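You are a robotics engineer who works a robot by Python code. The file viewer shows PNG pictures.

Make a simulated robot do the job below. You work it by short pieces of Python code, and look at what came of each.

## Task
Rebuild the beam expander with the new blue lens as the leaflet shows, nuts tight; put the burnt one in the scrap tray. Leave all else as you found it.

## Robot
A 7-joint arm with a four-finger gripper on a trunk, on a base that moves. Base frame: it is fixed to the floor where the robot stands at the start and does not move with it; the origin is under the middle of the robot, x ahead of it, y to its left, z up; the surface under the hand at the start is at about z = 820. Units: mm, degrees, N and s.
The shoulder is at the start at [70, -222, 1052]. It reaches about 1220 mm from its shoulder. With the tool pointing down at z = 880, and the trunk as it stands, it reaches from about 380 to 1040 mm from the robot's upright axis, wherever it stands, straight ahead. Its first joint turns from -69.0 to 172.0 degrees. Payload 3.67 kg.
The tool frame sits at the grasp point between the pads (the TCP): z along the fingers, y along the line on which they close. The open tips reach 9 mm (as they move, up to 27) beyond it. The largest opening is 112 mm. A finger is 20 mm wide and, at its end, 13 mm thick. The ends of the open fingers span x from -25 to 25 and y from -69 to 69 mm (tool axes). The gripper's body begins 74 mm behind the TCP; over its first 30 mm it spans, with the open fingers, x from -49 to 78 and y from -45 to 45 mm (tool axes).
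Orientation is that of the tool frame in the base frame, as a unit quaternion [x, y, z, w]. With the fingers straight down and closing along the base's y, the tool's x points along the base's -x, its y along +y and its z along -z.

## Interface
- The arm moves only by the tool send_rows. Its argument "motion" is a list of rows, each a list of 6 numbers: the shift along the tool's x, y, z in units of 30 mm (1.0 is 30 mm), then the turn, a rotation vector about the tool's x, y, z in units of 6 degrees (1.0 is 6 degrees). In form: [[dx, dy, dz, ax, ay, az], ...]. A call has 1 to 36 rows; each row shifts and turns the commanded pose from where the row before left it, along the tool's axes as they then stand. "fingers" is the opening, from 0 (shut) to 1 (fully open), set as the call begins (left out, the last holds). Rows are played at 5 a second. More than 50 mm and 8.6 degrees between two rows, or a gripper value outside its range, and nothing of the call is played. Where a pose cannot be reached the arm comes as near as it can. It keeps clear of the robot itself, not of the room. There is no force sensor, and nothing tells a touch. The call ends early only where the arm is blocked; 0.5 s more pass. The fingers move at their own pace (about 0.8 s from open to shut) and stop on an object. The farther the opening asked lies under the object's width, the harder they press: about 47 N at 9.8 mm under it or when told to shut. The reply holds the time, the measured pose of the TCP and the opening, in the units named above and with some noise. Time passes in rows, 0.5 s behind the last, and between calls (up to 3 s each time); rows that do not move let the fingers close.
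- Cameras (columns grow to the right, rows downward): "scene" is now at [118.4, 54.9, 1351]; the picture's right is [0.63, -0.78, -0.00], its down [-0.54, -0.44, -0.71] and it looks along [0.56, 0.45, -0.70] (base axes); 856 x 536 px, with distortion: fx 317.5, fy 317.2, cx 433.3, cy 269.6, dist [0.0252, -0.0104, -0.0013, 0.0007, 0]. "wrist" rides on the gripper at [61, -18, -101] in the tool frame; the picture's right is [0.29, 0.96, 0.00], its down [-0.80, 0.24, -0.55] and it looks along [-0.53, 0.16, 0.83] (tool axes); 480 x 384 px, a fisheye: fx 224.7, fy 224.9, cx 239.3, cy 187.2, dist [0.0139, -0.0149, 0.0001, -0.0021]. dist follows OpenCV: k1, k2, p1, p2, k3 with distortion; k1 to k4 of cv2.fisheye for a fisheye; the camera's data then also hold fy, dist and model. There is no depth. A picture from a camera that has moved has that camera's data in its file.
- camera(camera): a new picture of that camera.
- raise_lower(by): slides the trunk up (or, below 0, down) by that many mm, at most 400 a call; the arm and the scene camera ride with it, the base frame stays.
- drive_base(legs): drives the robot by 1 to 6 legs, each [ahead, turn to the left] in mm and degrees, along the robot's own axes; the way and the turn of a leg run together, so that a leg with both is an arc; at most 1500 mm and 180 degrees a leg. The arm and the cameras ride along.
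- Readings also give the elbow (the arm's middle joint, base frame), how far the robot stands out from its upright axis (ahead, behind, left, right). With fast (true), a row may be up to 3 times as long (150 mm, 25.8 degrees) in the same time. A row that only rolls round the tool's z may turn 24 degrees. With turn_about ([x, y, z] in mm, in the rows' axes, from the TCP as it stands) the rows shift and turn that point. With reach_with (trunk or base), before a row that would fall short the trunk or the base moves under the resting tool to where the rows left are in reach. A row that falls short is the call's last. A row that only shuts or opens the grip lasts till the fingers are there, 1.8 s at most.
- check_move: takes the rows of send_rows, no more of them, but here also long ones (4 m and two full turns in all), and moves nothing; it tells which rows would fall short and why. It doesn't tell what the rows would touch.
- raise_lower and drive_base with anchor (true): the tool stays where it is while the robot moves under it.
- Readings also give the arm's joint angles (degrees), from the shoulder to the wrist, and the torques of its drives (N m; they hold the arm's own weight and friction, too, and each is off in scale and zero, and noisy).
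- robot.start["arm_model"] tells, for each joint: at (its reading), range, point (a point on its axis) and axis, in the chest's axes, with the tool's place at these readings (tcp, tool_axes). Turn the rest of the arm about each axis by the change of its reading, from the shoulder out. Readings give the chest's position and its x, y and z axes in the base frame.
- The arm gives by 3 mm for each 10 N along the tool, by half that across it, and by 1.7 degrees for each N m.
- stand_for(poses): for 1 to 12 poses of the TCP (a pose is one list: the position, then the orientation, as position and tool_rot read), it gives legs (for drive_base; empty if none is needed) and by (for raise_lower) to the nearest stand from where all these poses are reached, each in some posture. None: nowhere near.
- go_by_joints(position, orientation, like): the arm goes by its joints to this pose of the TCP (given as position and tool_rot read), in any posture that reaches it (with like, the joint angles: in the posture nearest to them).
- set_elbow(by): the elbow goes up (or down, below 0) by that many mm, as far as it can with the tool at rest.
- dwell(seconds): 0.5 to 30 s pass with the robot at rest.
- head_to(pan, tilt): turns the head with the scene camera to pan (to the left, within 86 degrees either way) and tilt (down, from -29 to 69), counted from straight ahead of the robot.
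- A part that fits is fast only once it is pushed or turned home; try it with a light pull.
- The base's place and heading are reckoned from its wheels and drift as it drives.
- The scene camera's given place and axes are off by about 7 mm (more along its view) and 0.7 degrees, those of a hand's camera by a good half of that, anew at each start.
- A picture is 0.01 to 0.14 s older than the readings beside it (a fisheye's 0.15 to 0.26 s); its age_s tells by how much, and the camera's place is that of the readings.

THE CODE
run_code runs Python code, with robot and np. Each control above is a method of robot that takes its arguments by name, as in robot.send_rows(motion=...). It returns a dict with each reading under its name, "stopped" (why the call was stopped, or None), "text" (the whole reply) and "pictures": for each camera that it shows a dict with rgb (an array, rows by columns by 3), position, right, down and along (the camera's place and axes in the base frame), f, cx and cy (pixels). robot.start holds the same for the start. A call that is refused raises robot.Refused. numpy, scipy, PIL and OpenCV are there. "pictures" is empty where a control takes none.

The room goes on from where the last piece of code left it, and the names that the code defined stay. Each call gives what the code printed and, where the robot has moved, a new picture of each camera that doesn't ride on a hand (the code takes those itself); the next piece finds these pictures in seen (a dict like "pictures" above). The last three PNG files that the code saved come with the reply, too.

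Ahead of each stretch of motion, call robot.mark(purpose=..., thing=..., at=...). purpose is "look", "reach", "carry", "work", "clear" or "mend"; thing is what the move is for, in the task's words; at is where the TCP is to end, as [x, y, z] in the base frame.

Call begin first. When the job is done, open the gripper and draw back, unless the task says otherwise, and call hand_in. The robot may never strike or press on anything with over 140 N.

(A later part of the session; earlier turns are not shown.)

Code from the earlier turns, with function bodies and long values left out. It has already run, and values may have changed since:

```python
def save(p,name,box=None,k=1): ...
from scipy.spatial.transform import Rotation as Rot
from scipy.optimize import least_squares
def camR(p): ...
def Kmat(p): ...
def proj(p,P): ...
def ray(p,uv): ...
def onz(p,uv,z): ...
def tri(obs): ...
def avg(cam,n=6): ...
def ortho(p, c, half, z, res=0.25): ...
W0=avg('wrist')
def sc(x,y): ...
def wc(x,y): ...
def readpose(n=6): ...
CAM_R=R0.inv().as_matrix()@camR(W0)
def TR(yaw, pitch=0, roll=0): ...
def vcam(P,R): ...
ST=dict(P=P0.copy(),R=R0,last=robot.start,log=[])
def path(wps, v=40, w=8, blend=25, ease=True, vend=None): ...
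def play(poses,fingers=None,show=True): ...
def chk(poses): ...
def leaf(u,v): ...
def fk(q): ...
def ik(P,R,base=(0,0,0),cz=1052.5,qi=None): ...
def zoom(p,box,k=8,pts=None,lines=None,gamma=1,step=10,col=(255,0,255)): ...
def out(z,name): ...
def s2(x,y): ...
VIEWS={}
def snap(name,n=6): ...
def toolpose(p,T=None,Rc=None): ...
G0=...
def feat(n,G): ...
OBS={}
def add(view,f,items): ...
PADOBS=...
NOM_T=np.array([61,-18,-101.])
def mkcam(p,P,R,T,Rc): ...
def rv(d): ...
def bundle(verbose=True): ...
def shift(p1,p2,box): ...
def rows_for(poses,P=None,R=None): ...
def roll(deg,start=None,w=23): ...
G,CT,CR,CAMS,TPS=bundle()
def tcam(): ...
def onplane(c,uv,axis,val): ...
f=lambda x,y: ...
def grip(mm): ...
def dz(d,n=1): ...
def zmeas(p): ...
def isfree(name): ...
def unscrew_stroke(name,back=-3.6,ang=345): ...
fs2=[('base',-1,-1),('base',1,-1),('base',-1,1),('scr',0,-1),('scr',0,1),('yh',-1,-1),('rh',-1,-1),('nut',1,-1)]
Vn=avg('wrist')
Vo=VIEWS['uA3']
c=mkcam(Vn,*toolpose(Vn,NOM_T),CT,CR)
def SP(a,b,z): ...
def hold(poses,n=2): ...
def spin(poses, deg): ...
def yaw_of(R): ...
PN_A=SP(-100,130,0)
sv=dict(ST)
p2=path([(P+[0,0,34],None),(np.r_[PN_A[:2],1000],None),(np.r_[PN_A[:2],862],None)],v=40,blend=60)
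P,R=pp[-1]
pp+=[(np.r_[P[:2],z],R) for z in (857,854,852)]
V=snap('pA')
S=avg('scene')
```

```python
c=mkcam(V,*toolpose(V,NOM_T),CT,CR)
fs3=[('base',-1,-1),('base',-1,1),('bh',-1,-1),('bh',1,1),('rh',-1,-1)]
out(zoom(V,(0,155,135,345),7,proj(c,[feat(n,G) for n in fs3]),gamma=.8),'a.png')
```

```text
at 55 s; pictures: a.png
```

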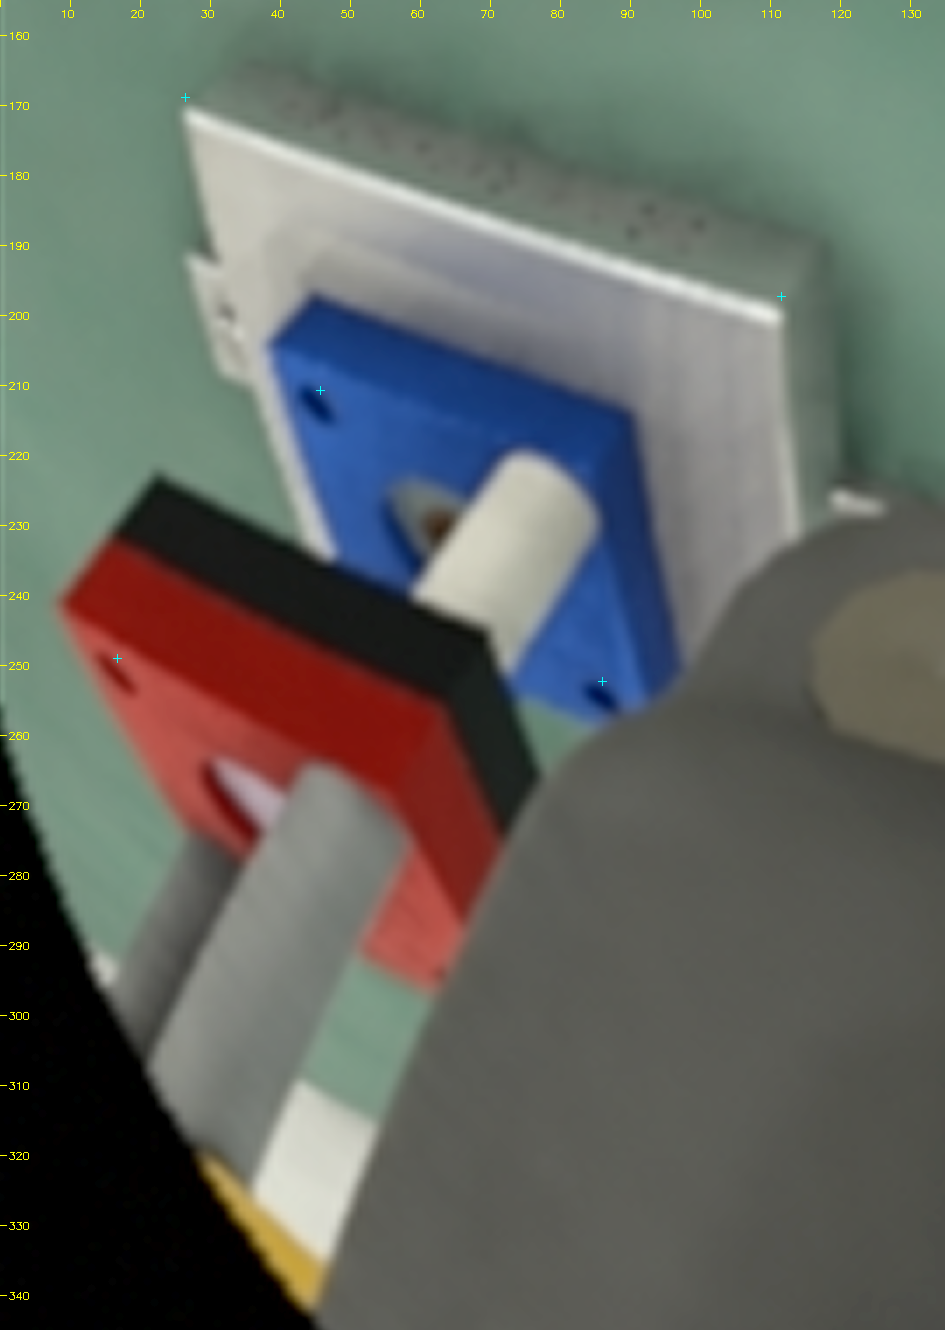

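```python
_feat0=feat
G0.update(zt=818,zkb=872,zrb=882,zyb=939)
def feat(n,G):
    k,*s=n
    if k in ('pc','bc','ph'):
        h={'pc':G['w'],'bc':G['hb'],'ph':G['g']}[k]
        return np.array([G['cx'],G['cy'],0])+Rot.from_euler('z',G['psi'],degrees=True).apply([s[0]*h,s[1]*h,G[s[2]]])
    return _feat0(n,G)
add('pA',lambda x,y:(x/7,155+y/7),[(('base',-1,-1),(184,108)),(('base',-1,1),(783,316)),(('bc',-1,1,'zt'),(832,243)),(('bh',-1,-1),(316,403)),(('bh',1,1),(600,695)),(('rh',-1,-1),(116,672)),
  (('pc',-1,-1,'zb'),(315,293)),(('pc',-1,-1,'zbl'),(268,343)),(('pc',-1,1,'zb'),(634,413)),(('pc',-1,-1,'zkb'),(158,471)),(('pc',-1,-1,'zrb'),(113,535)),(('pc',-1,-1,'zr'),(58,603)),(('pc',-1,1,'zkb'),(488,630)),(('pc',-1,1,'zrb'),(444,707))])
add('v1',lambda x,y:(165+x/9,70+y/9),[(('pc',-1,-1,'zyb'),(303,460)),(('pc',-1,-1,'zb'),(423,254))])
add('v5',lambda x,y:(125+x/7,45+y/7),[(('base',-1,-1),(615,57)),(('base',1,-1),(205,489)),(('base',-1,1),(1033,499)),(('yh',-1,-1),(459,521)),(('rh',-1,-1),(551,395)),(('nut',1,-1),(156,864)),(('pc',-1,-1,'zb'),(608,254))])
add('uA3',lambda x,y:(125+x/6,15+y/6),[(('base',-1,-1),(757,210)),(('base',1,-1),(241,329)),(('base',-1,1),(833,699)),(('yh',-1,-1),(583,505)),(('nut',1,-1),(196,622))])
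LAG={'v1':[1.5,1.5,.7,.12,.12,.3],'v2':[1,1,.7,.12,.12,1.5],'v3':[.8,.8,.8,.12,.12,.5],'v5':[1,1,.7,.15,.15,3],'uA3':[1,1,1,.15,.15,2],'W0':[3,3,.8,.1,.1,.4]}
import inspect
def bundle(verbose=True):
    keys=list(G0); vs=list(OBS); nG=len(keys)
    TP={}
    for v in vs:
        p=VIEWS[v]
        if p['model']=='fisheye':
            P,R=toolpose(p,NOM_T)
            if 'meas' in p: P=(P+p['meas'][0])/2; R=Rot.concatenate([R,p['meas'][1]]).mean()
            TP[v]=(P,R)
    def unpack(x):
        G=dict(zip(keys,x[:nG])); T=NOM_T+x[nG:nG+3]; Rc=rv(x[nG+3:nG+6]).as_matrix()@CAM_R; cams={}; tp={}
        for i,v in enumerate(vs):
            d=x[nG+6+6*i:nG+12+6*i]; p=VIEWS[v]
            if v in TP: tp[v]=(TP[v][0]+d[:3],rv(d[3:])*TP[v][1]); cams[v]=mkcam(p,*tp[v],T,Rc)
            else: cams[v]=mkcam(p,p['position']+d[:3],rv(d[3:]),np.zeros(3),camR(p))
        return G,T,Rc,cams,tp
    names=list({n for v in vs for n,_ in OBS[v]})
    def f(x):
        G,T,Rc,cams,tp=unpack(x); res=[]; F={n:feat(n,G) for n in names}
        for i,v in enumerate(vs):
            res.append((proj(cams[v],[F[n] for n,_ in OBS[v]])-[u for _,u in OBS[v]]).ravel()/.3)
            d=x[nG+6+6*i:nG+12+6*i]
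            res.append(d/(LAG[v] if v in LAG else [.6,.6,.6,.12,.12,.12] if v in TP else [6,6,6,.6,.6,.6]))
        c=mkcam(W0,[0,0,0],Rot.identity(),T,Rc)
        res.append((proj(c,[[s[0]*(G['px1'] if s[2] else G['px0']),s[1]*G['py'],G['pz']] for s,_ in PADOBS])-[u for _,u in PADOBS]).ravel()/.5)
        res.append(x[nG:nG+6]/[3,3,3,.35,.35,.35]); res.append([(G['px0']-5.3)/.5,(G['px1']-24.7)/.5,(G['pz']-9)/.7,(G['py']-56)/.3])
        res.append((x[:nG]-np.array([G0[k] for k in keys]))/30)
        return np.concatenate(res)
    s=least_squares(f,np.r_[[G0[k] for k in keys],np.zeros(6+6*len(vs))],loss='soft_l1',x_scale='jac')
    G,T,Rc,cams,tp=unpack(s.x); sd=np.sqrt(np.diag(np.linalg.inv(s.jac.T@s.jac)))
    if verbose:
        print({k:(round(float(G[k]),2),round(float(sd[i]),2)) for i,k in enumerate(keys)}); print('cam',T,s.x[nG+3:nG+6],sd[nG:nG+6])
        for i,v in enumerate(vs):
            e=proj(cams[v],[feat(n,G) for n,_ in OBS[v]])-[u for _,u in OBS[v]]
            print(v,'d',s.x[nG+6+6*i:nG+12+6*i],'rms',e.std().round(2),'max',np.abs(e).max().round(2), 'vs cmd',(tp[v][0]-VIEWS[v]['cmd'][0],np.degrees((tp[v][1]*VIEWS[v]['cmd'][1].inv()).as_rotvec())) if 'cmd' in VIEWS[v] else '')
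    return G,T,Rc,cams,tp
G,CT,CR,CAMS,TPS=bundle()
```

```text
{'cx': (629.38, 0.54), 'cy': (401.55, 0.56), 'psi': (12.48, 0.21), 'zb': (833.62, 1.2), 'hb': (49.79, 0.18), 'g': (19.86, 0.09), 'w': (27.58, 0.14), 'zy': (951.96, 1.08), 'zr': (894.78, 1.13), 'zbl': (845.6, 1.2), 'zn': (966.59, 1.06), 'ts': (61.83, 0.33), 'zs': (822.9, 1.39), 'nx': (638.06, 1.3), 'ny': (179.03, 1.26), 'npsi': (12.6, 0.52), 'zN': (831.15, 1.95), 'px0': (5.28, 0.2), 'px1': (24.31, 0.28), 'pz': (9.22, 0.74), 'py': (55.92, 0.29), 'zt': (819.15, 1.27), 'zkb': (871.41, 1.16), 'zrb': (882.68, 1.16), 'zyb': (941.74, 1.41)}
cam [  66.09  -16.8  -105.24] [ 0.01  0.21 -0.37] [0.44 0.32 0.98 0.08 0.1  0.14]
v1 d [ 1.56 -1.1  -0.41  0.15 -0.   -0.16] rms 0.21 max 0.79 vs cmd (array([-1.51,  1.86, -0.08]), array([0.07, 0.2 , 0.08]))
W0 d [-0.38  3.38  0.48  0.05  0.   -0.03] rms 0.29 max 1.3 vs cmd 
S1 d [-2.98 -2.    7.11 -0.03 -0.04 -0.56] rms 0.15 max 0.36 vs cmd 
v2 d [-0.64  1.12 -0.04 -0.02 -0.13 -0.41] rms 0.4 max 0.92 vs cmd (array([-1.22,  1.8 , -0.19]), array([ 0.07,  0.13, -0.25]))
v3 d [ 0.48 -0.05  0.19  0.07 -0.07 -0.13] rms 0.12 max 0.27 vs cmd (array([-1.04,  1.67,  0.7 ]), array([-0.  ,  0.14, -0.02]))
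pA d [-0.23 -0.26  0.12 -0.04  0.01  0.03] rms 0.29 max 0.71 vs cmd (array([-2.47,  1.96,  0.39]), array([-0.06,  0.28,  0.03]))
v5 d [-0.08  0.29  0.01  0.06  0.03 -3.01] rms 0.21 max 0.48 vs cmd (array([-0.67,  0.42,  1.23]), array([-0.18, -0.19, -3.27]))
uA3 d [ 0.22 -0.08 -0.83 -0.04 -0.01 -0.82] rms 0.18 max 0.35 vs cmd (array([-0.57,  1.14, -0.21]), array([-0.1 ,  0.05, -0.88]))
at 55 s; pictures: none, as the robot has not moved
```

```python
play(dz(-1.5))
PARK={'nutA':(ST['P'].copy(),ST['R'])}
robot.mark(purpose='clear',thing='near nut',at=[503,507,900])
grip(40)
B=feat(('nut',1,-1),G); A=feat(('nut',-1,1),G); print(A,B)
OFF=np.array([-1.0,1.3,0])
robot.mark(purpose='reach',thing='far nut',at=[653,387,983])
P=ST['P']; H=np.r_[B[:2],1010]-OFF
p2=path([(P+[0,0,150],None),(np.r_[(P[:2]+H[:2])/2,1030],None),(H,None)],v=40,blend=60)
p2=p2[:1]+spin(p2[1:],8*(len(p2)-1)); rest=187-8*(len(p2)-1)
pp=p2+roll(rest,p2[-1]); pp=hold(pp); print(len(pp),chk(pp),yaw_of(pp[-1][1]))
play(pp)
V=snap('hB')
c=mkcam(V,*toolpose(V,NOM_T),CT,CR)
fs4=[('base',1,1),('base',1,-1),('base',-1,1),('scr',0,-1),('scr',0,1),('yh',1,1),('yh',-1,-1),('yc',1,1),('nut',1,-1),('nut',-1,1)]
out(zoom(V,(170,50,330,230),6,proj(c,[feat(n,G) for n in fs4])),'a.png')
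```

```text
t 55.6 cmd [502.8  506.81 850.5 ] err [-1.8   2.09  0.  ] rot [ 0.07  0.35 -0.03] open 22.2 
   q [101.0, -2.1, 79.9, 86.2, 102.1, 80.3, -86.6] tau [50.8, 3.04, 22.05, -4.85, -0.02, 0.37, -0.08] stopped None
t 56.2 grip err [-1.8   1.59  0.1 ] open 39.5 tau [50.7, 3.85, 21.53, -4.57, 0.06, 0.41, -0.09] None
[605.69 416.65 966.59] [653.06 386.45 966.59]
19 every row is in reach -174.00000000000003
t 60.1 cmd [ 654.06  385.15 1010.  ] err [-1.96  2.25  1.1 ] rot [ 0.    0.   -0.27] open 39.5 
   q [124.2, 8.7, 63.2, 85.0, 126.8, 75.6, 77.7] tau [49.16, 5.7, 18.02, -11.39, -0.06, 0.45, -0.1] stopped None
at 60 s; pictures: scene, a.png
```

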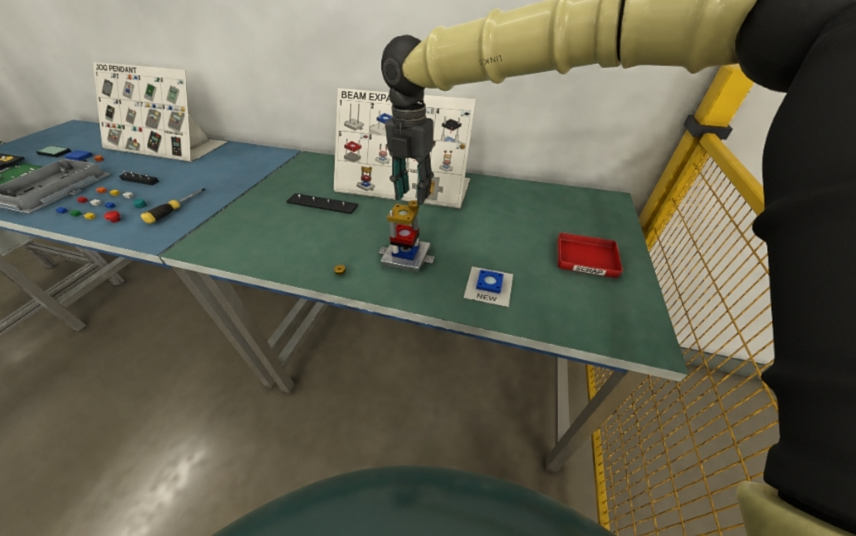

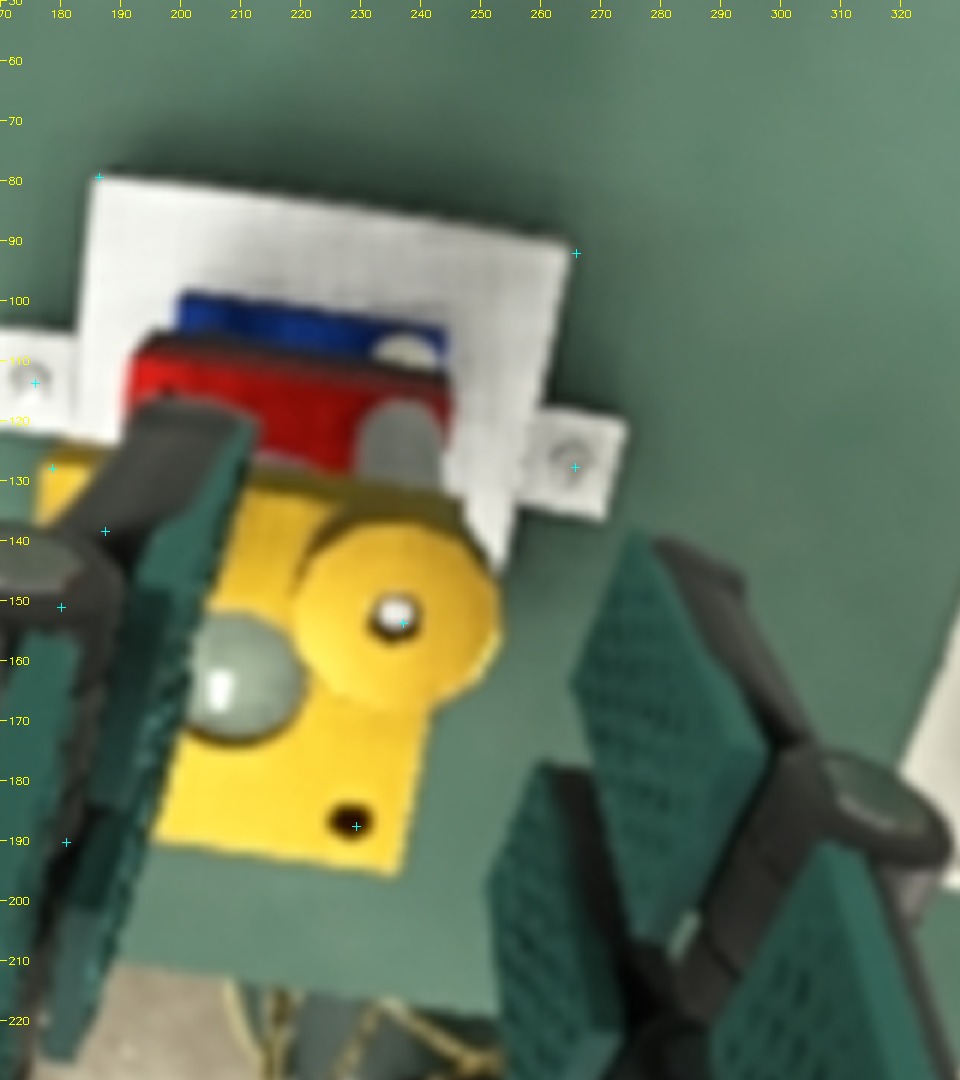

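```python
add('hB',lambda x,y:(170+x/6,50+y/6),[(('base',1,1),(93,175)),(('base',1,-1),(572,247)),(('scr',0,-1),(571,460)),(('yh',-1,-1),(351,821)),(('yc',-1,-1),(401,876)),(('nut',1,-1),(394,617)),(('pc',1,1,'zb'),(180,290)),(('pc',1,-1,'zb'),(448,327))])
G,CT,CR,CAMS,TPS=bundle()
B=feat(('nut',1,-1),G); A=feat(('nut',-1,1),G)
d=B-TPS['hB'][0]; print(A,B,d)
robot.mark(purpose='reach',thing='far nut',at=[653,387,983])
PB=np.r_[ST['P'][:2]+d[:2],982.5]
play(path([(PB,None)],v=15))
robot.mark(purpose='work',thing='far nut',at=[653,387,991])
grip(0)
play(roll(-250)); V=snap('uB0')
out(zoom(V,(170,90,300,240),5),'a.png')
```

```text
{'cx': (629.31, 0.41), 'cy': (401.71, 0.41), 'psi': (12.66, 0.19), 'zb': (833.83, 1.14), 'hb': (49.78, 0.17), 'g': (19.84, 0.09), 'w': (27.69, 0.13), 'zy': (952.2, 1.01), 'zr': (894.92, 1.08), 'zbl': (845.75, 1.15), 'zn': (966.75, 0.99), 'ts': (61.81, 0.31), 'zs': (822.9, 1.35), 'nx': (638.57, 1.14), 'ny': (179.27, 1.16), 'npsi': (12.77, 0.51), 'zN': (831.39, 1.9), 'px0': (5.28, 0.2), 'px1': (24.31, 0.27), 'pz': (9.22, 0.74), 'py': (55.91, 0.27), 'zt': (819.37, 1.21), 'zkb': (871.62, 1.11), 'zrb': (882.9, 1.11), 'zyb': (942.13, 1.36)}
cam [  66.07  -16.73 -105.24] [ 0.02  0.22 -0.36] [0.41 0.31 0.95 0.07 0.1  0.14]
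v1 d [ 1.52 -1.07 -0.25  0.17 -0.    0.01] rms 0.2 max 0.6 vs cmd (array([-1.55,  1.89,  0.07]), array([0.08, 0.21, 0.25]))
W0 d [-0.11  3.3   0.66  0.04  0.    0.13] rms 0.29 max 1.28 vs cmd 
S1 d [-2.45 -2.52  7.19 -0.06 -0.05 -0.45] rms 0.15 max 0.36 vs cmd 
v2 d [-0.76  1.24  0.02 -0.02 -0.12 -0.21] rms 0.34 max 0.84 vs cmd (array([-1.33,  1.92, -0.12]), array([ 0.07,  0.14, -0.06]))
v3 d [ 0.39  0.08  0.26  0.07 -0.07  0.05] rms 0.11 max 0.29 vs cmd (array([-1.13,  1.8 ,  0.78]), array([-0.01,  0.14,  0.16]))
pA d [-0.31 -0.28  0.19 -0.07 -0.    0.06] rms 0.33 max 0.73 vs cmd (array([-2.55,  1.95,  0.47]), array([-0.1 ,  0.27,  0.05]))
v5 d [-0.12  0.4   0.08  0.06  0.04 -2.8 ] rms 0.23 max 0.47 vs cmd (array([-0.71,  0.53,  1.3 ]), array([-0.18, -0.17, -3.06]))
uA3 d [ 0.14  0.05 -0.74 -0.04 -0.   -0.62] rms 0.19 max 0.34 vs cmd (array([-0.64,  1.27, -0.12]), array([-0.1 ,  0.06, -0.68]))
hB d [ 0.15 -0.15 -0.45 -0.02  0.   -0.1 ] rms 0.36 max 0.87 vs cmd (array([-1.26,  2.8 ,  0.17]), array([ 0.03, -0.06, -0.39]))
[605.6  416.72 966.75] [653.02 386.7  966.75] [  0.22  -1.25 -43.42]
t 61.2 cmd [654.28 383.9  982.5 ] err [-2.18  2.2   0.1 ] rot [ 0.01 -0.11 -0.16] open 39.5 
   q [123.0, 8.7, 62.2, 86.4, 125.5, 73.5, 78.3] tau [49.75, 5.24, 18.02, -11.14, -0.06, 0.27, -0.15] stopped None
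t 62.0 grip err [-0.98  3.3  -0.1 ] open 22.3 tau [49.94, 4.64, 18.86, -10.63, 0.37, 0.7, 0.0] None
t 64.9 cmd [654.28 383.9  982.5 ] err [-2.08  1.2   0.3 ] rot [ 0.    0.   -0.13] open 22.3 
   q [104.3, 13.6, 87.9, 86.2, 103.8, 92.3, -163.1] tau [52.18, 1.12, 21.91, -2.96, 0.63, 0.84, -0.09] stopped None
at 65 s; pictures: scene, a.png
```

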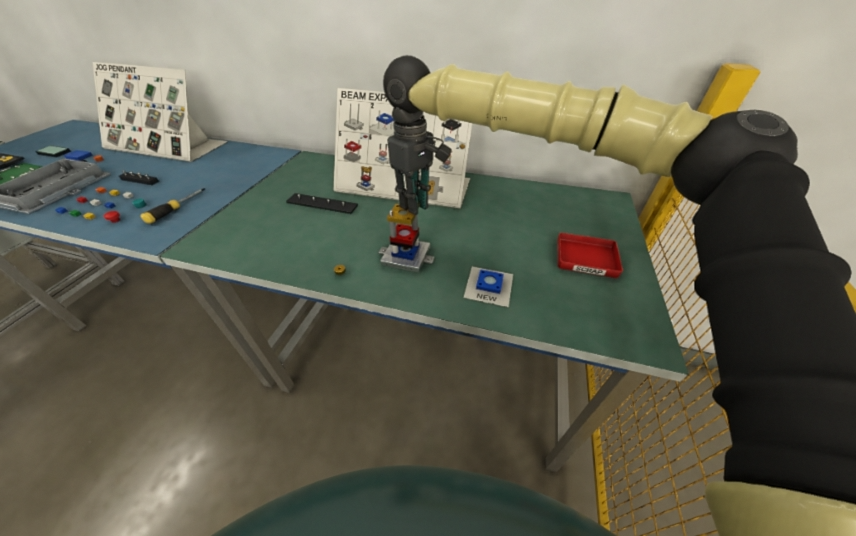

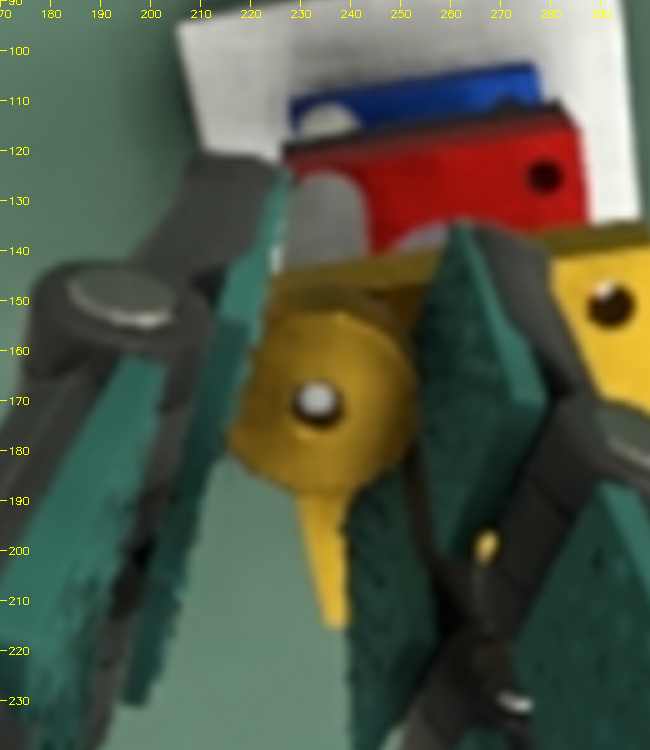

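```python
for i in range(3):
    grip(34); pp=dz(0.9); play(pp+roll(345,pp[-1]),show=False); grip(0); play(roll(-345))
free,V=unscrew_stroke('uB4',back=1.0)
out(np.hstack([zoom(VIEWS['uB0'],(170,90,300,240),5),zoom(V,(170,90,300,240),5)]),'a.png')
```

```text
t 65.4 grip err [-1.28  3.    0.1 ] open 34.5 tau [53.25, 2.1, 21.66, -4.88, 0.11, 0.26, -0.12] None
t 69.8 grip err [-0.48  1.4  -1.  ] open 22.1 tau [47.61, 8.54, 13.4, -13.79, 0.21, 0.92, -0.14] None
t 73.4 cmd [654.28 383.9  983.4 ] err [-0.48  1.5  -0.2 ] rot [0.09 0.07 0.19] open 22.1 
   q [103.8, 13.7, 88.7, 86.2, 103.4, 92.8, -163.3] tau [52.28, 2.24, 21.71, -3.36, 0.45, 1.1, -0.17] stopped None
t 73.9 grip err [-0.98  0.8  -0.5 ] open 34.4 tau [53.65, 1.1, 21.71, -5.4, 0.1, 0.41, -0.08] None
t 78.5 grip err [-1.48  0.6  -0.3 ] open 24.2 tau [47.56, 7.69, 14.15, -13.54, 0.22, 0.64, -0.13] None
t 82.1 cmd [654.28 383.9  984.3 ] err [-1.08  0.1   1.  ] rot [-0.02 -0.16 -0.13] open 23.2 
   q [104.1, 13.7, 88.5, 86.3, 103.3, 92.8, -162.9] tau [52.36, 0.63, 21.99, -2.52, 0.87, 0.63, -0.15] stopped None
t 82.9 grip err [-1.78  0.6   1.1 ] open 34.0 tau [53.43, 1.74, 22.05, -5.21, 0.08, 0.42, -0.27] None
t 87.2 grip err [-0.68  2.6   0.3 ] open 22.2 tau [47.58, 8.14, 13.44, -13.99, 0.06, 0.97, -0.18] None
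t 90.8 cmd [654.28 383.9  985.2 ] err [-2.58  1.2   1.4 ] rot [ 0.09  0.07 -0.13] open 22.2 
   q [103.3, 13.8, 89.5, 86.4, 102.7, 93.2, -162.9] tau [52.63, 2.38, 21.51, -3.73, 0.39, 0.7, -0.17] stopped None
t 91.3 grip err [-2.18  0.7  -0.1 ] open 34.8 tau [53.95, 1.38, 21.57, -4.43, 0.04, 0.36, -0.05] None
t 95.7 grip err [-1.28  2.2  -0.7 ] open 22.1 tau [47.98, 6.75, 15.08, -12.15, 0.7, 0.67, -0.12] None
t 99.5 cmd [654.28 383.9  990.7 ] err [-1.48  0.9  -0.7 ] rot [ 0.2   0.3  -0.06] open 22.1 
   q [103.6, 13.7, 89.8, 86.0, 103.2, 93.8, -163.2] tau [54.28, 1.71, 21.78, -4.29, 0.04, 0.29, -0.04] stopped None
uB4 z [652.34 386.18 990.86] ez -0.27
at 100 s; pictures: scene, a.png
```

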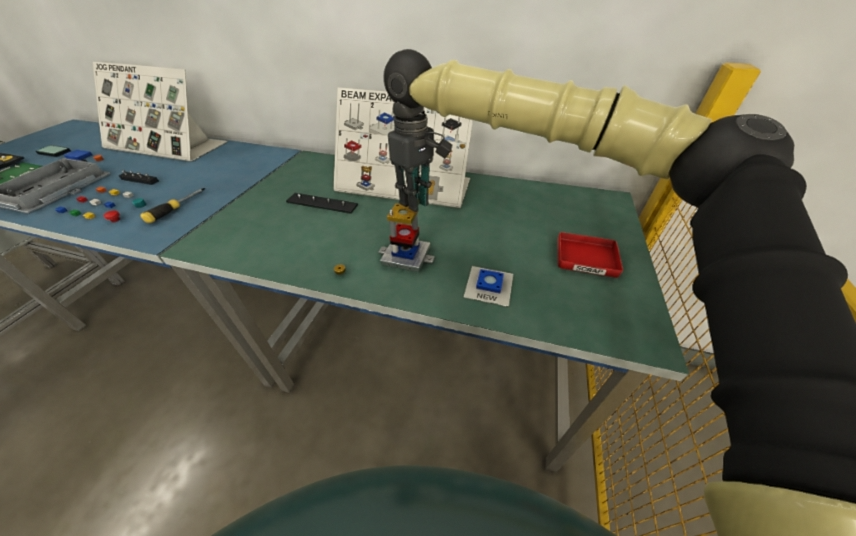

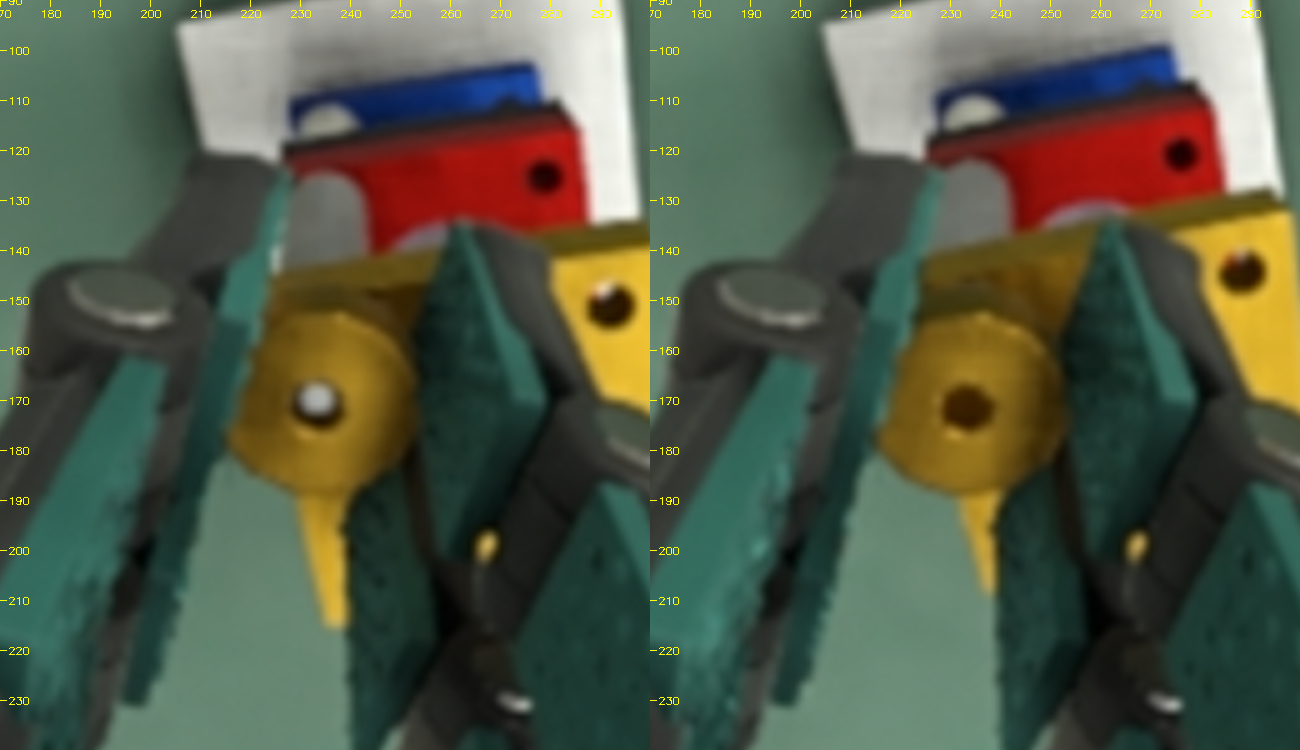

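```python
def path_from(start,wps,**kw):
    sv=dict(ST); ST['P'],ST['R']=np.array(start[0],float),start[1]
    try: return path(wps,**kw)
    finally: ST.update(sv)
PN_B=SP(-110,-110,0); print(PN_B)
robot.mark(purpose='carry',thing='far nut',at=[*PN_B[:2].round(),848])
P=ST['P']; pp=path([(P+[0,0,14],None)],v=8,ease=False)
p2=path_from(pp[-1],[(P+[0,0,34],None),(np.r_[PN_B[:2],1005],None),(np.r_[PN_B[:2],858],None)],v=40,blend=60)
pp=pp+spin(p2,63); P,R=pp[-1]; pp+=[(np.r_[P[:2],z],R) for z in (852,848.5,847)]
print(chk(pp)); play(hold(pp,1))
V=snap('pB'); print(zmeas(V)); save(V,'w.png',k=2)
```

```text
[546.09 270.28   0.  ]
every row is in reach
t 103.0 cmd [546.09 270.28 847.  ] err [-2.19  0.72  1.8 ] rot [-0.21 -0.14 -0.14] open 22.1 
   q [101.3, 24.5, 79.6, 113.8, 97.3, 81.0, -85.1] tau [44.51, -0.06, 19.77, -3.57, -0.18, 0.32, -0.14] stopped None
[543.72 271.38 849.04]
at 103 s; pictures: scene, w.png
```

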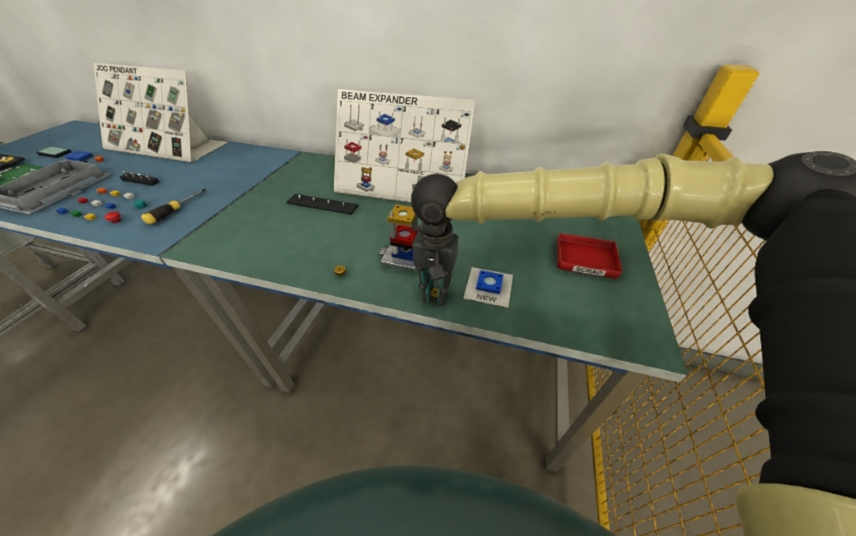

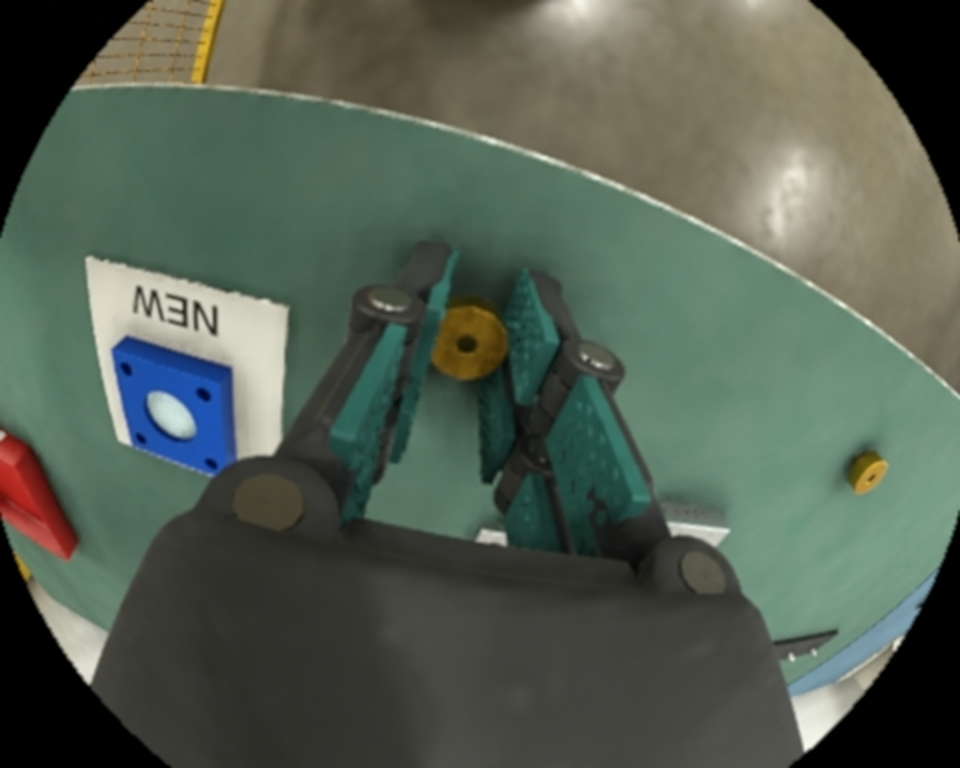

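```python
PARK['nutB']=(ST['P']+[0,0,1.5],ST['R'])
add('pB',lambda x,y:(x/2-.5,y/2-.5),[(('nh',-1,-1),(126.5,369.5)),(('nh',-1,1),(204,395)),(('nh',1,-1),(141,440)),(('nh',1,1),(211.5,464))])
robot.mark(purpose='clear',thing='far nut',at=[546,270,900])
grip(42)
OFF=np.array([-1.5,1.8,0.2]); RS=TR(G['psi'])
robot.mark(purpose='reach',thing='yellow lens',at=[629,402,967])
P=ST['P']; H=SP(0,0,1008)-OFF
pp=path([(P+[0,0,165],None),((P+H)/2*[1,1,0]+[0,0,1025],RS),(H,RS)],v=42,blend=60)
play(hold(pp),fingers=74)
V=snap('hY')
c=mkcam(V,*toolpose(V,NOM_T),CT,CR)
out(zoom(V,(160,60,310,210),7,proj(c,[feat(n,G) for n in fs4])),'a.png')
out(zoom(VIEWS['pB'],(40,120,150,245),8),'b.png')
```

```text
t 103.6 grip err [-2.09  1.22  0.3 ] open 42.4 tau [46.84, -0.65, 21.12, -2.87, 0.04, 0.42, -0.09] None
t 106.5 cmd [ 630.81  399.91 1007.8 ] err [-1.91  0.59  0.1 ] rot [-0.13  0.1  -0.14] open 74.6 
   q [108.2, 11.6, 85.9, 85.8, 107.9, 91.1, -98.6] tau [52.08, 3.46, 20.76, -6.47, -0.04, 0.39, -0.2] stopped None
at 106 s; pictures: scene, a.png, b.png
```

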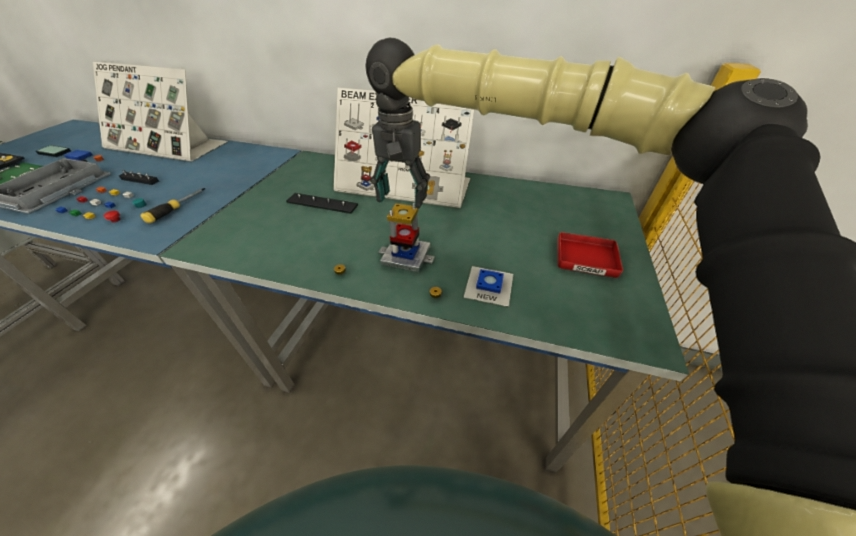

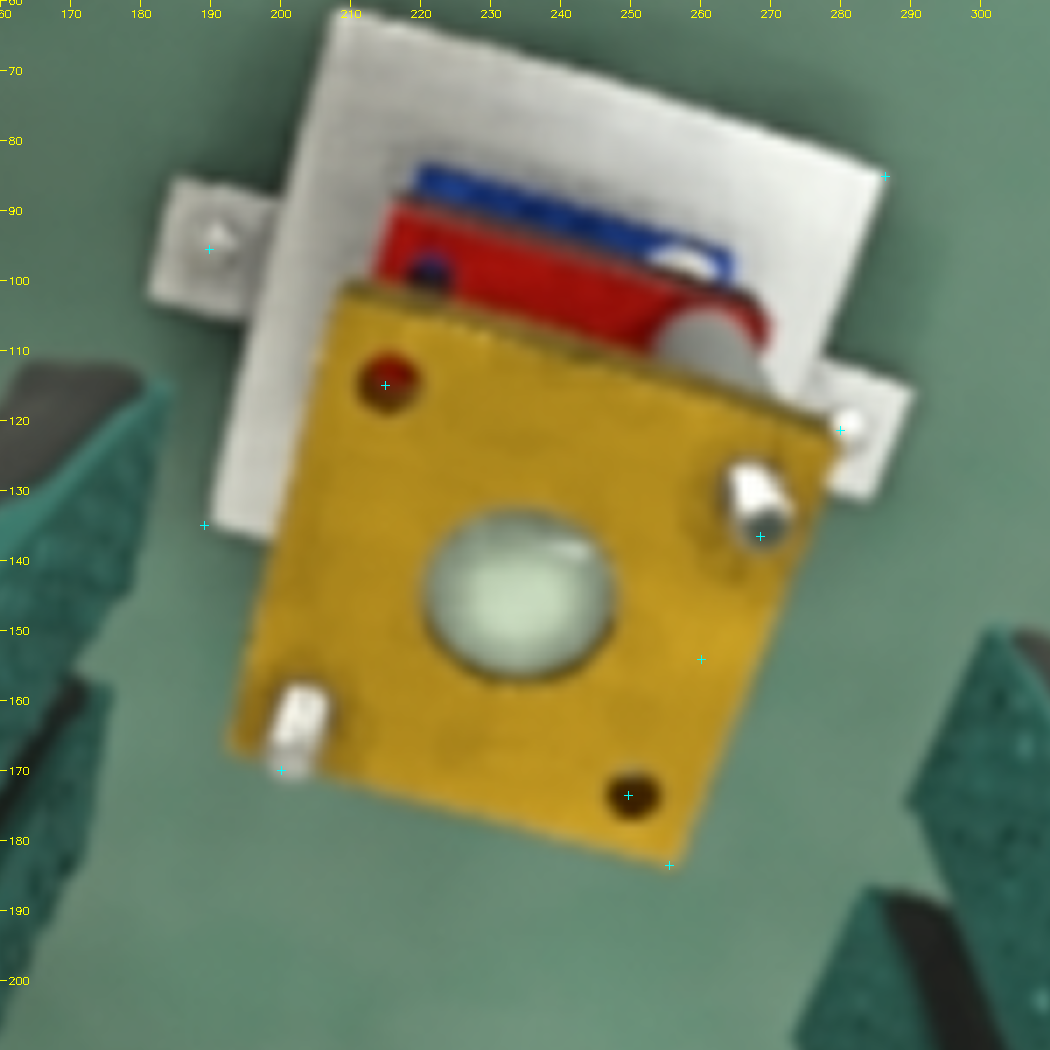

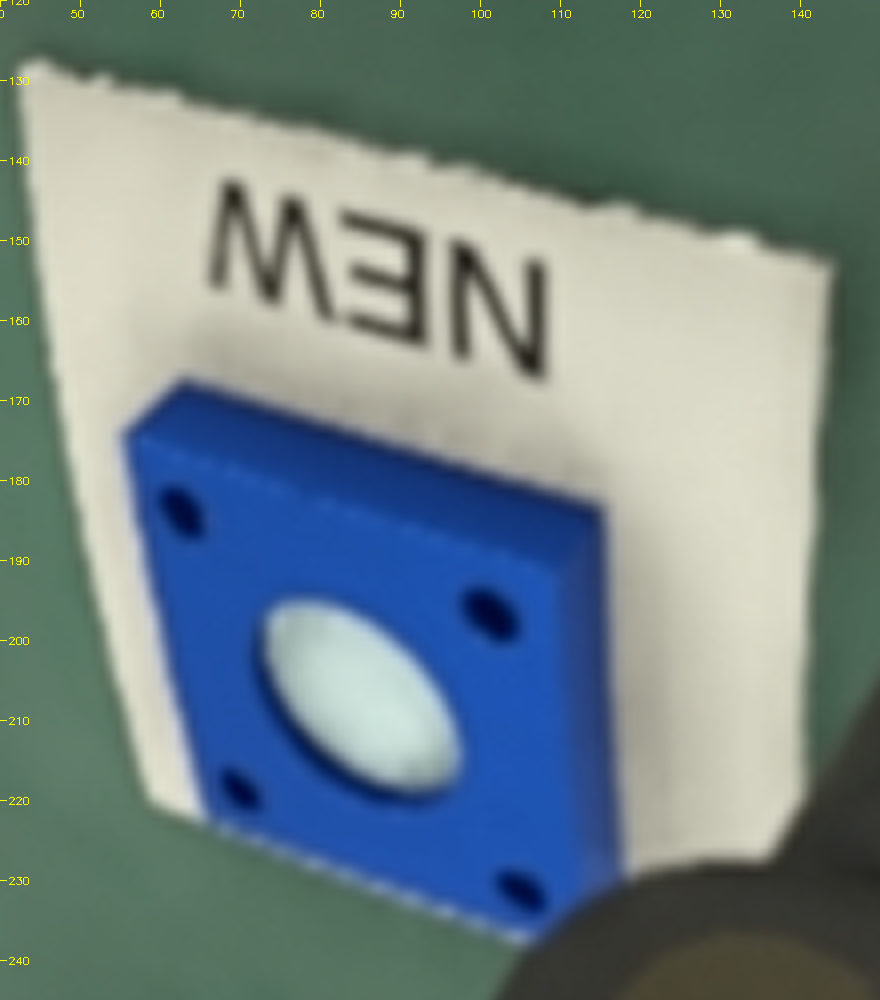

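```python
G0.update(zrod=964.5)
OBS['pB']=[]
add('pB',lambda x,y:(40+x/8,120+y/8),[(('nh',-1,-1),(183,513)),(('nh',-1,1),(491,614)),(('nh',1,-1),(241,789)),(('nh',1,1),(522,891)),(('nc',-1,-1),(121,433)),(('nc',-1,1),(556,570))])
add('hY',lambda x,y:(160+x/7,60+y/7),[(('base',-1,1),(889,174)),(('base',1,-1),(209,524)),(('yh',-1,-1),(389,383)),(('yh',1,1),(634,796)),(('yc',1,1),(679,869)),(('yc',1,-1),(226,751)),(('ph',-1,1,'zrod'),(763,529)),(('ph',1,-1,'zrod'),(288,764)),(('pc',-1,-1,'zb'),(421,162)),(('pc',-1,1,'zb'),(735,249))])
G,CT,CR,CAMS,TPS=bundle()
d=SP(0,0,0)-TPS['hY'][0]; print(d)
PY=np.r_[ST['P'][:2]+d[:2],966.5]
play(path([(PY,TR(G['psi']))],v=18))
grip(0); play(hold([(ST['P'],ST['R'])],0),show=False) if False else None
V=snap('gY')
c=mkcam(V,*toolpose(V,NOM_T),CT,CR)
out(zoom(V,(160,60,320,235),6,proj(c,[feat(n,G) for n in fs4])),'a.png')
```

```text
{'cx': (629.19, 0.36), 'cy': (401.44, 0.38), 'psi': (12.69, 0.16), 'zb': (833.52, 1.11), 'hb': (49.86, 0.16), 'g': (19.89, 0.08), 'w': (27.81, 0.12), 'zy': (952.19, 0.98), 'zr': (894.75, 1.05), 'zbl': (845.46, 1.12), 'zn': (966.68, 0.96), 'ts': (61.93, 0.3), 'zs': (822.53, 1.3), 'nx': (638.49, 0.81), 'ny': (178.39, 0.8), 'npsi': (12.69, 0.28), 'zN': (831.14, 1.25), 'px0': (5.29, 0.2), 'px1': (24.31, 0.27), 'pz': (9.22, 0.74), 'py': (55.91, 0.27), 'zt': (819.06, 1.2), 'zkb': (871.43, 1.08), 'zrb': (882.72, 1.08), 'zyb': (942.12, 1.34), 'zrod': (965.01, 1.08)}
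cam [  66.08  -16.62 -105.25] [ 0.04  0.22 -0.33] [0.4  0.3  0.94 0.07 0.09 0.13]
v1 d [ 1.24 -1.44  0.04  0.16 -0.    0.04] rms 0.21 max 0.51 vs cmd (array([-1.83,  1.52,  0.36]), array([0.08, 0.21, 0.28]))
W0 d [-0.6   2.71  1.03  0.04  0.    0.16] rms 0.29 max 1.29 vs cmd 
S1 d [-3.14 -3.32  8.01 -0.08 -0.04 -0.44] rms 0.15 max 0.37 vs cmd 
v2 d [-0.81  0.93  0.18 -0.02 -0.11 -0.16] rms 0.32 max 0.77 vs cmd (array([-1.39,  1.61,  0.03]), array([ 0.06,  0.15, -0.01]))
v3 d [ 0.31 -0.26  0.38  0.07 -0.06  0.09] rms 0.12 max 0.29 vs cmd (array([-1.21,  1.46,  0.9 ]), array([-0.01,  0.15,  0.2 ]))
pA d [-0.7  -0.43  0.1  -0.07 -0.    0.04] rms 0.36 max 0.77 vs cmd (array([-2.94,  1.8 ,  0.37]), array([-0.09,  0.27,  0.04]))
v5 d [-0.26  0.03  0.15  0.06  0.06 -2.76] rms 0.24 max 0.55 vs cmd (array([-0.85,  0.16,  1.37]), array([-0.18, -0.15, -3.02]))
uA3 d [ 0.05 -0.3  -0.65 -0.04  0.01 -0.59] rms 0.19 max 0.32 vs cmd (array([-0.73,  0.92, -0.03]), array([-0.1 ,  0.07, -0.66]))
hB d [ 0.15 -0.36 -0.28 -0.03  0.   -0.08] rms 0.33 max 0.8 vs cmd (array([-1.25,  2.59,  0.34]), array([ 0.02, -0.06, -0.37]))
pB d [ 0.06  0.79 -0.22  0.03  0.03  0.04] rms 0.1 max 0.17 vs cmd (array([-2.22,  1.7 ,  1.7 ]), array([-0.25, -0.06, -0.02]))
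hY d [ 0.32  0.32 -0.37 -0.06 -0.04 -0.06] rms 0.27 max 0.63 vs cmd (array([-1.47,  2.03, -0.44]), array([-0.2 ,  0.03, -0.19]))
[   -0.16    -0.51 -1007.36]
t 108.0 cmd [630.65 399.4  966.5 ] err [-2.45  3.3   0.2 ] rot [-0.13  0.1  -0.18] open 74.6 
   q [105.4, 11.9, 85.0, 87.5, 105.1, 89.0, -97.5] tau [53.02, 1.64, 22.05, -5.26, -0.04, 0.35, -0.1] stopped None
t 109.1 grip err [-1.75  0.7   1.1 ] open 55.9 tau [51.88, 3.62, 21.01, -5.72, -0.19, 0.9, -0.17] None
at 109 s; pictures: scene, a.png
```

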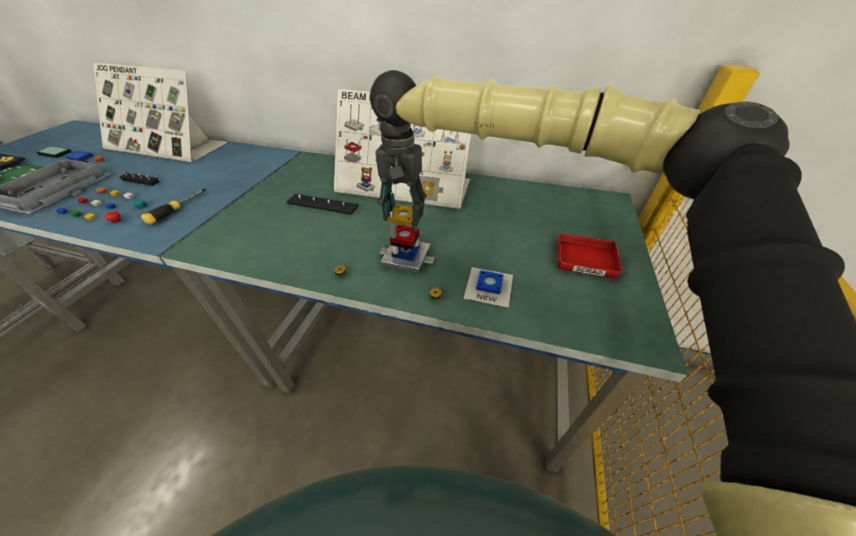

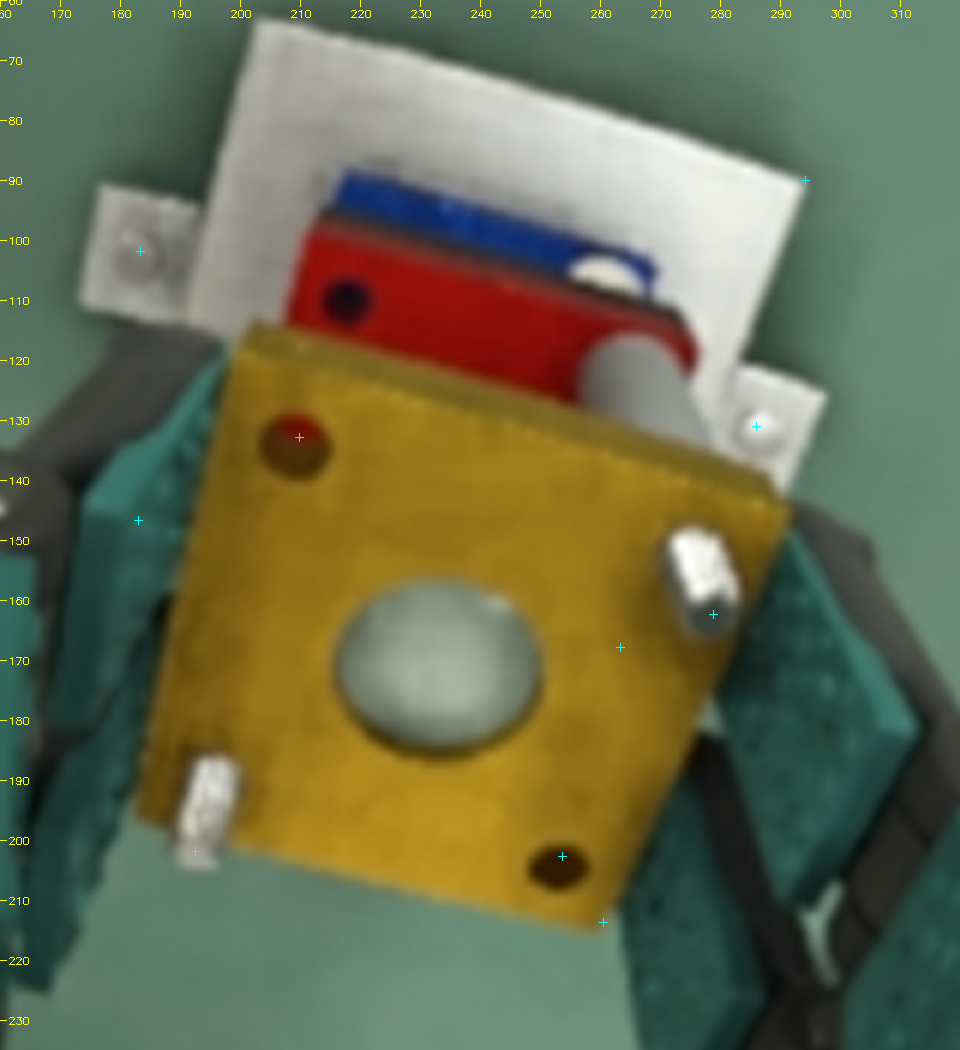

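```python
RS=TR(G['psi'])
PK=SP(60,-135,0); print(PK)
robot.mark(purpose='carry',thing='yellow lens',at=[*PK[:2].round(),845])
P=ST['P']; pp=[(P+[0,0,z],ST['R']) for z in (4,12,22,32)]
pp+=path_from(pp[-1],[(P+[0,0,52],None),(np.r_[PK[:2],1005],None),(np.r_[PK[:2],855],None)],v=40,blend=60)
P,R=pp[-1]; pp+=[(np.r_[P[:2],z],R) for z in (849,845.5,843.5)]
print(chk(pp)); play(hold(pp,1))
V=snap('pY'); print(zmeas(V)); save(V,'w.png',k=2)
S=avg('scene'); out(zoom(S,(370,170,520,300),7,gamma=.7),'c.png')
```

```text
[717.38 282.92   0.  ]
every row is in reach
t 112.7 cmd [717.38 282.92 843.5 ] err [-0.58  0.38  1.6 ] rot [-0.    0.   -0.18] open 55.9 
   q [98.5, 24.7, 80.1, 93.2, 97.5, 83.3, -105.0] tau [49.03, -0.82, 19.2, -3.45, -0.14, 0.4, -0.21] stopped None
[714.89 285.69 846.52]
at 113 s; pictures: scene, w.png, c.png
```

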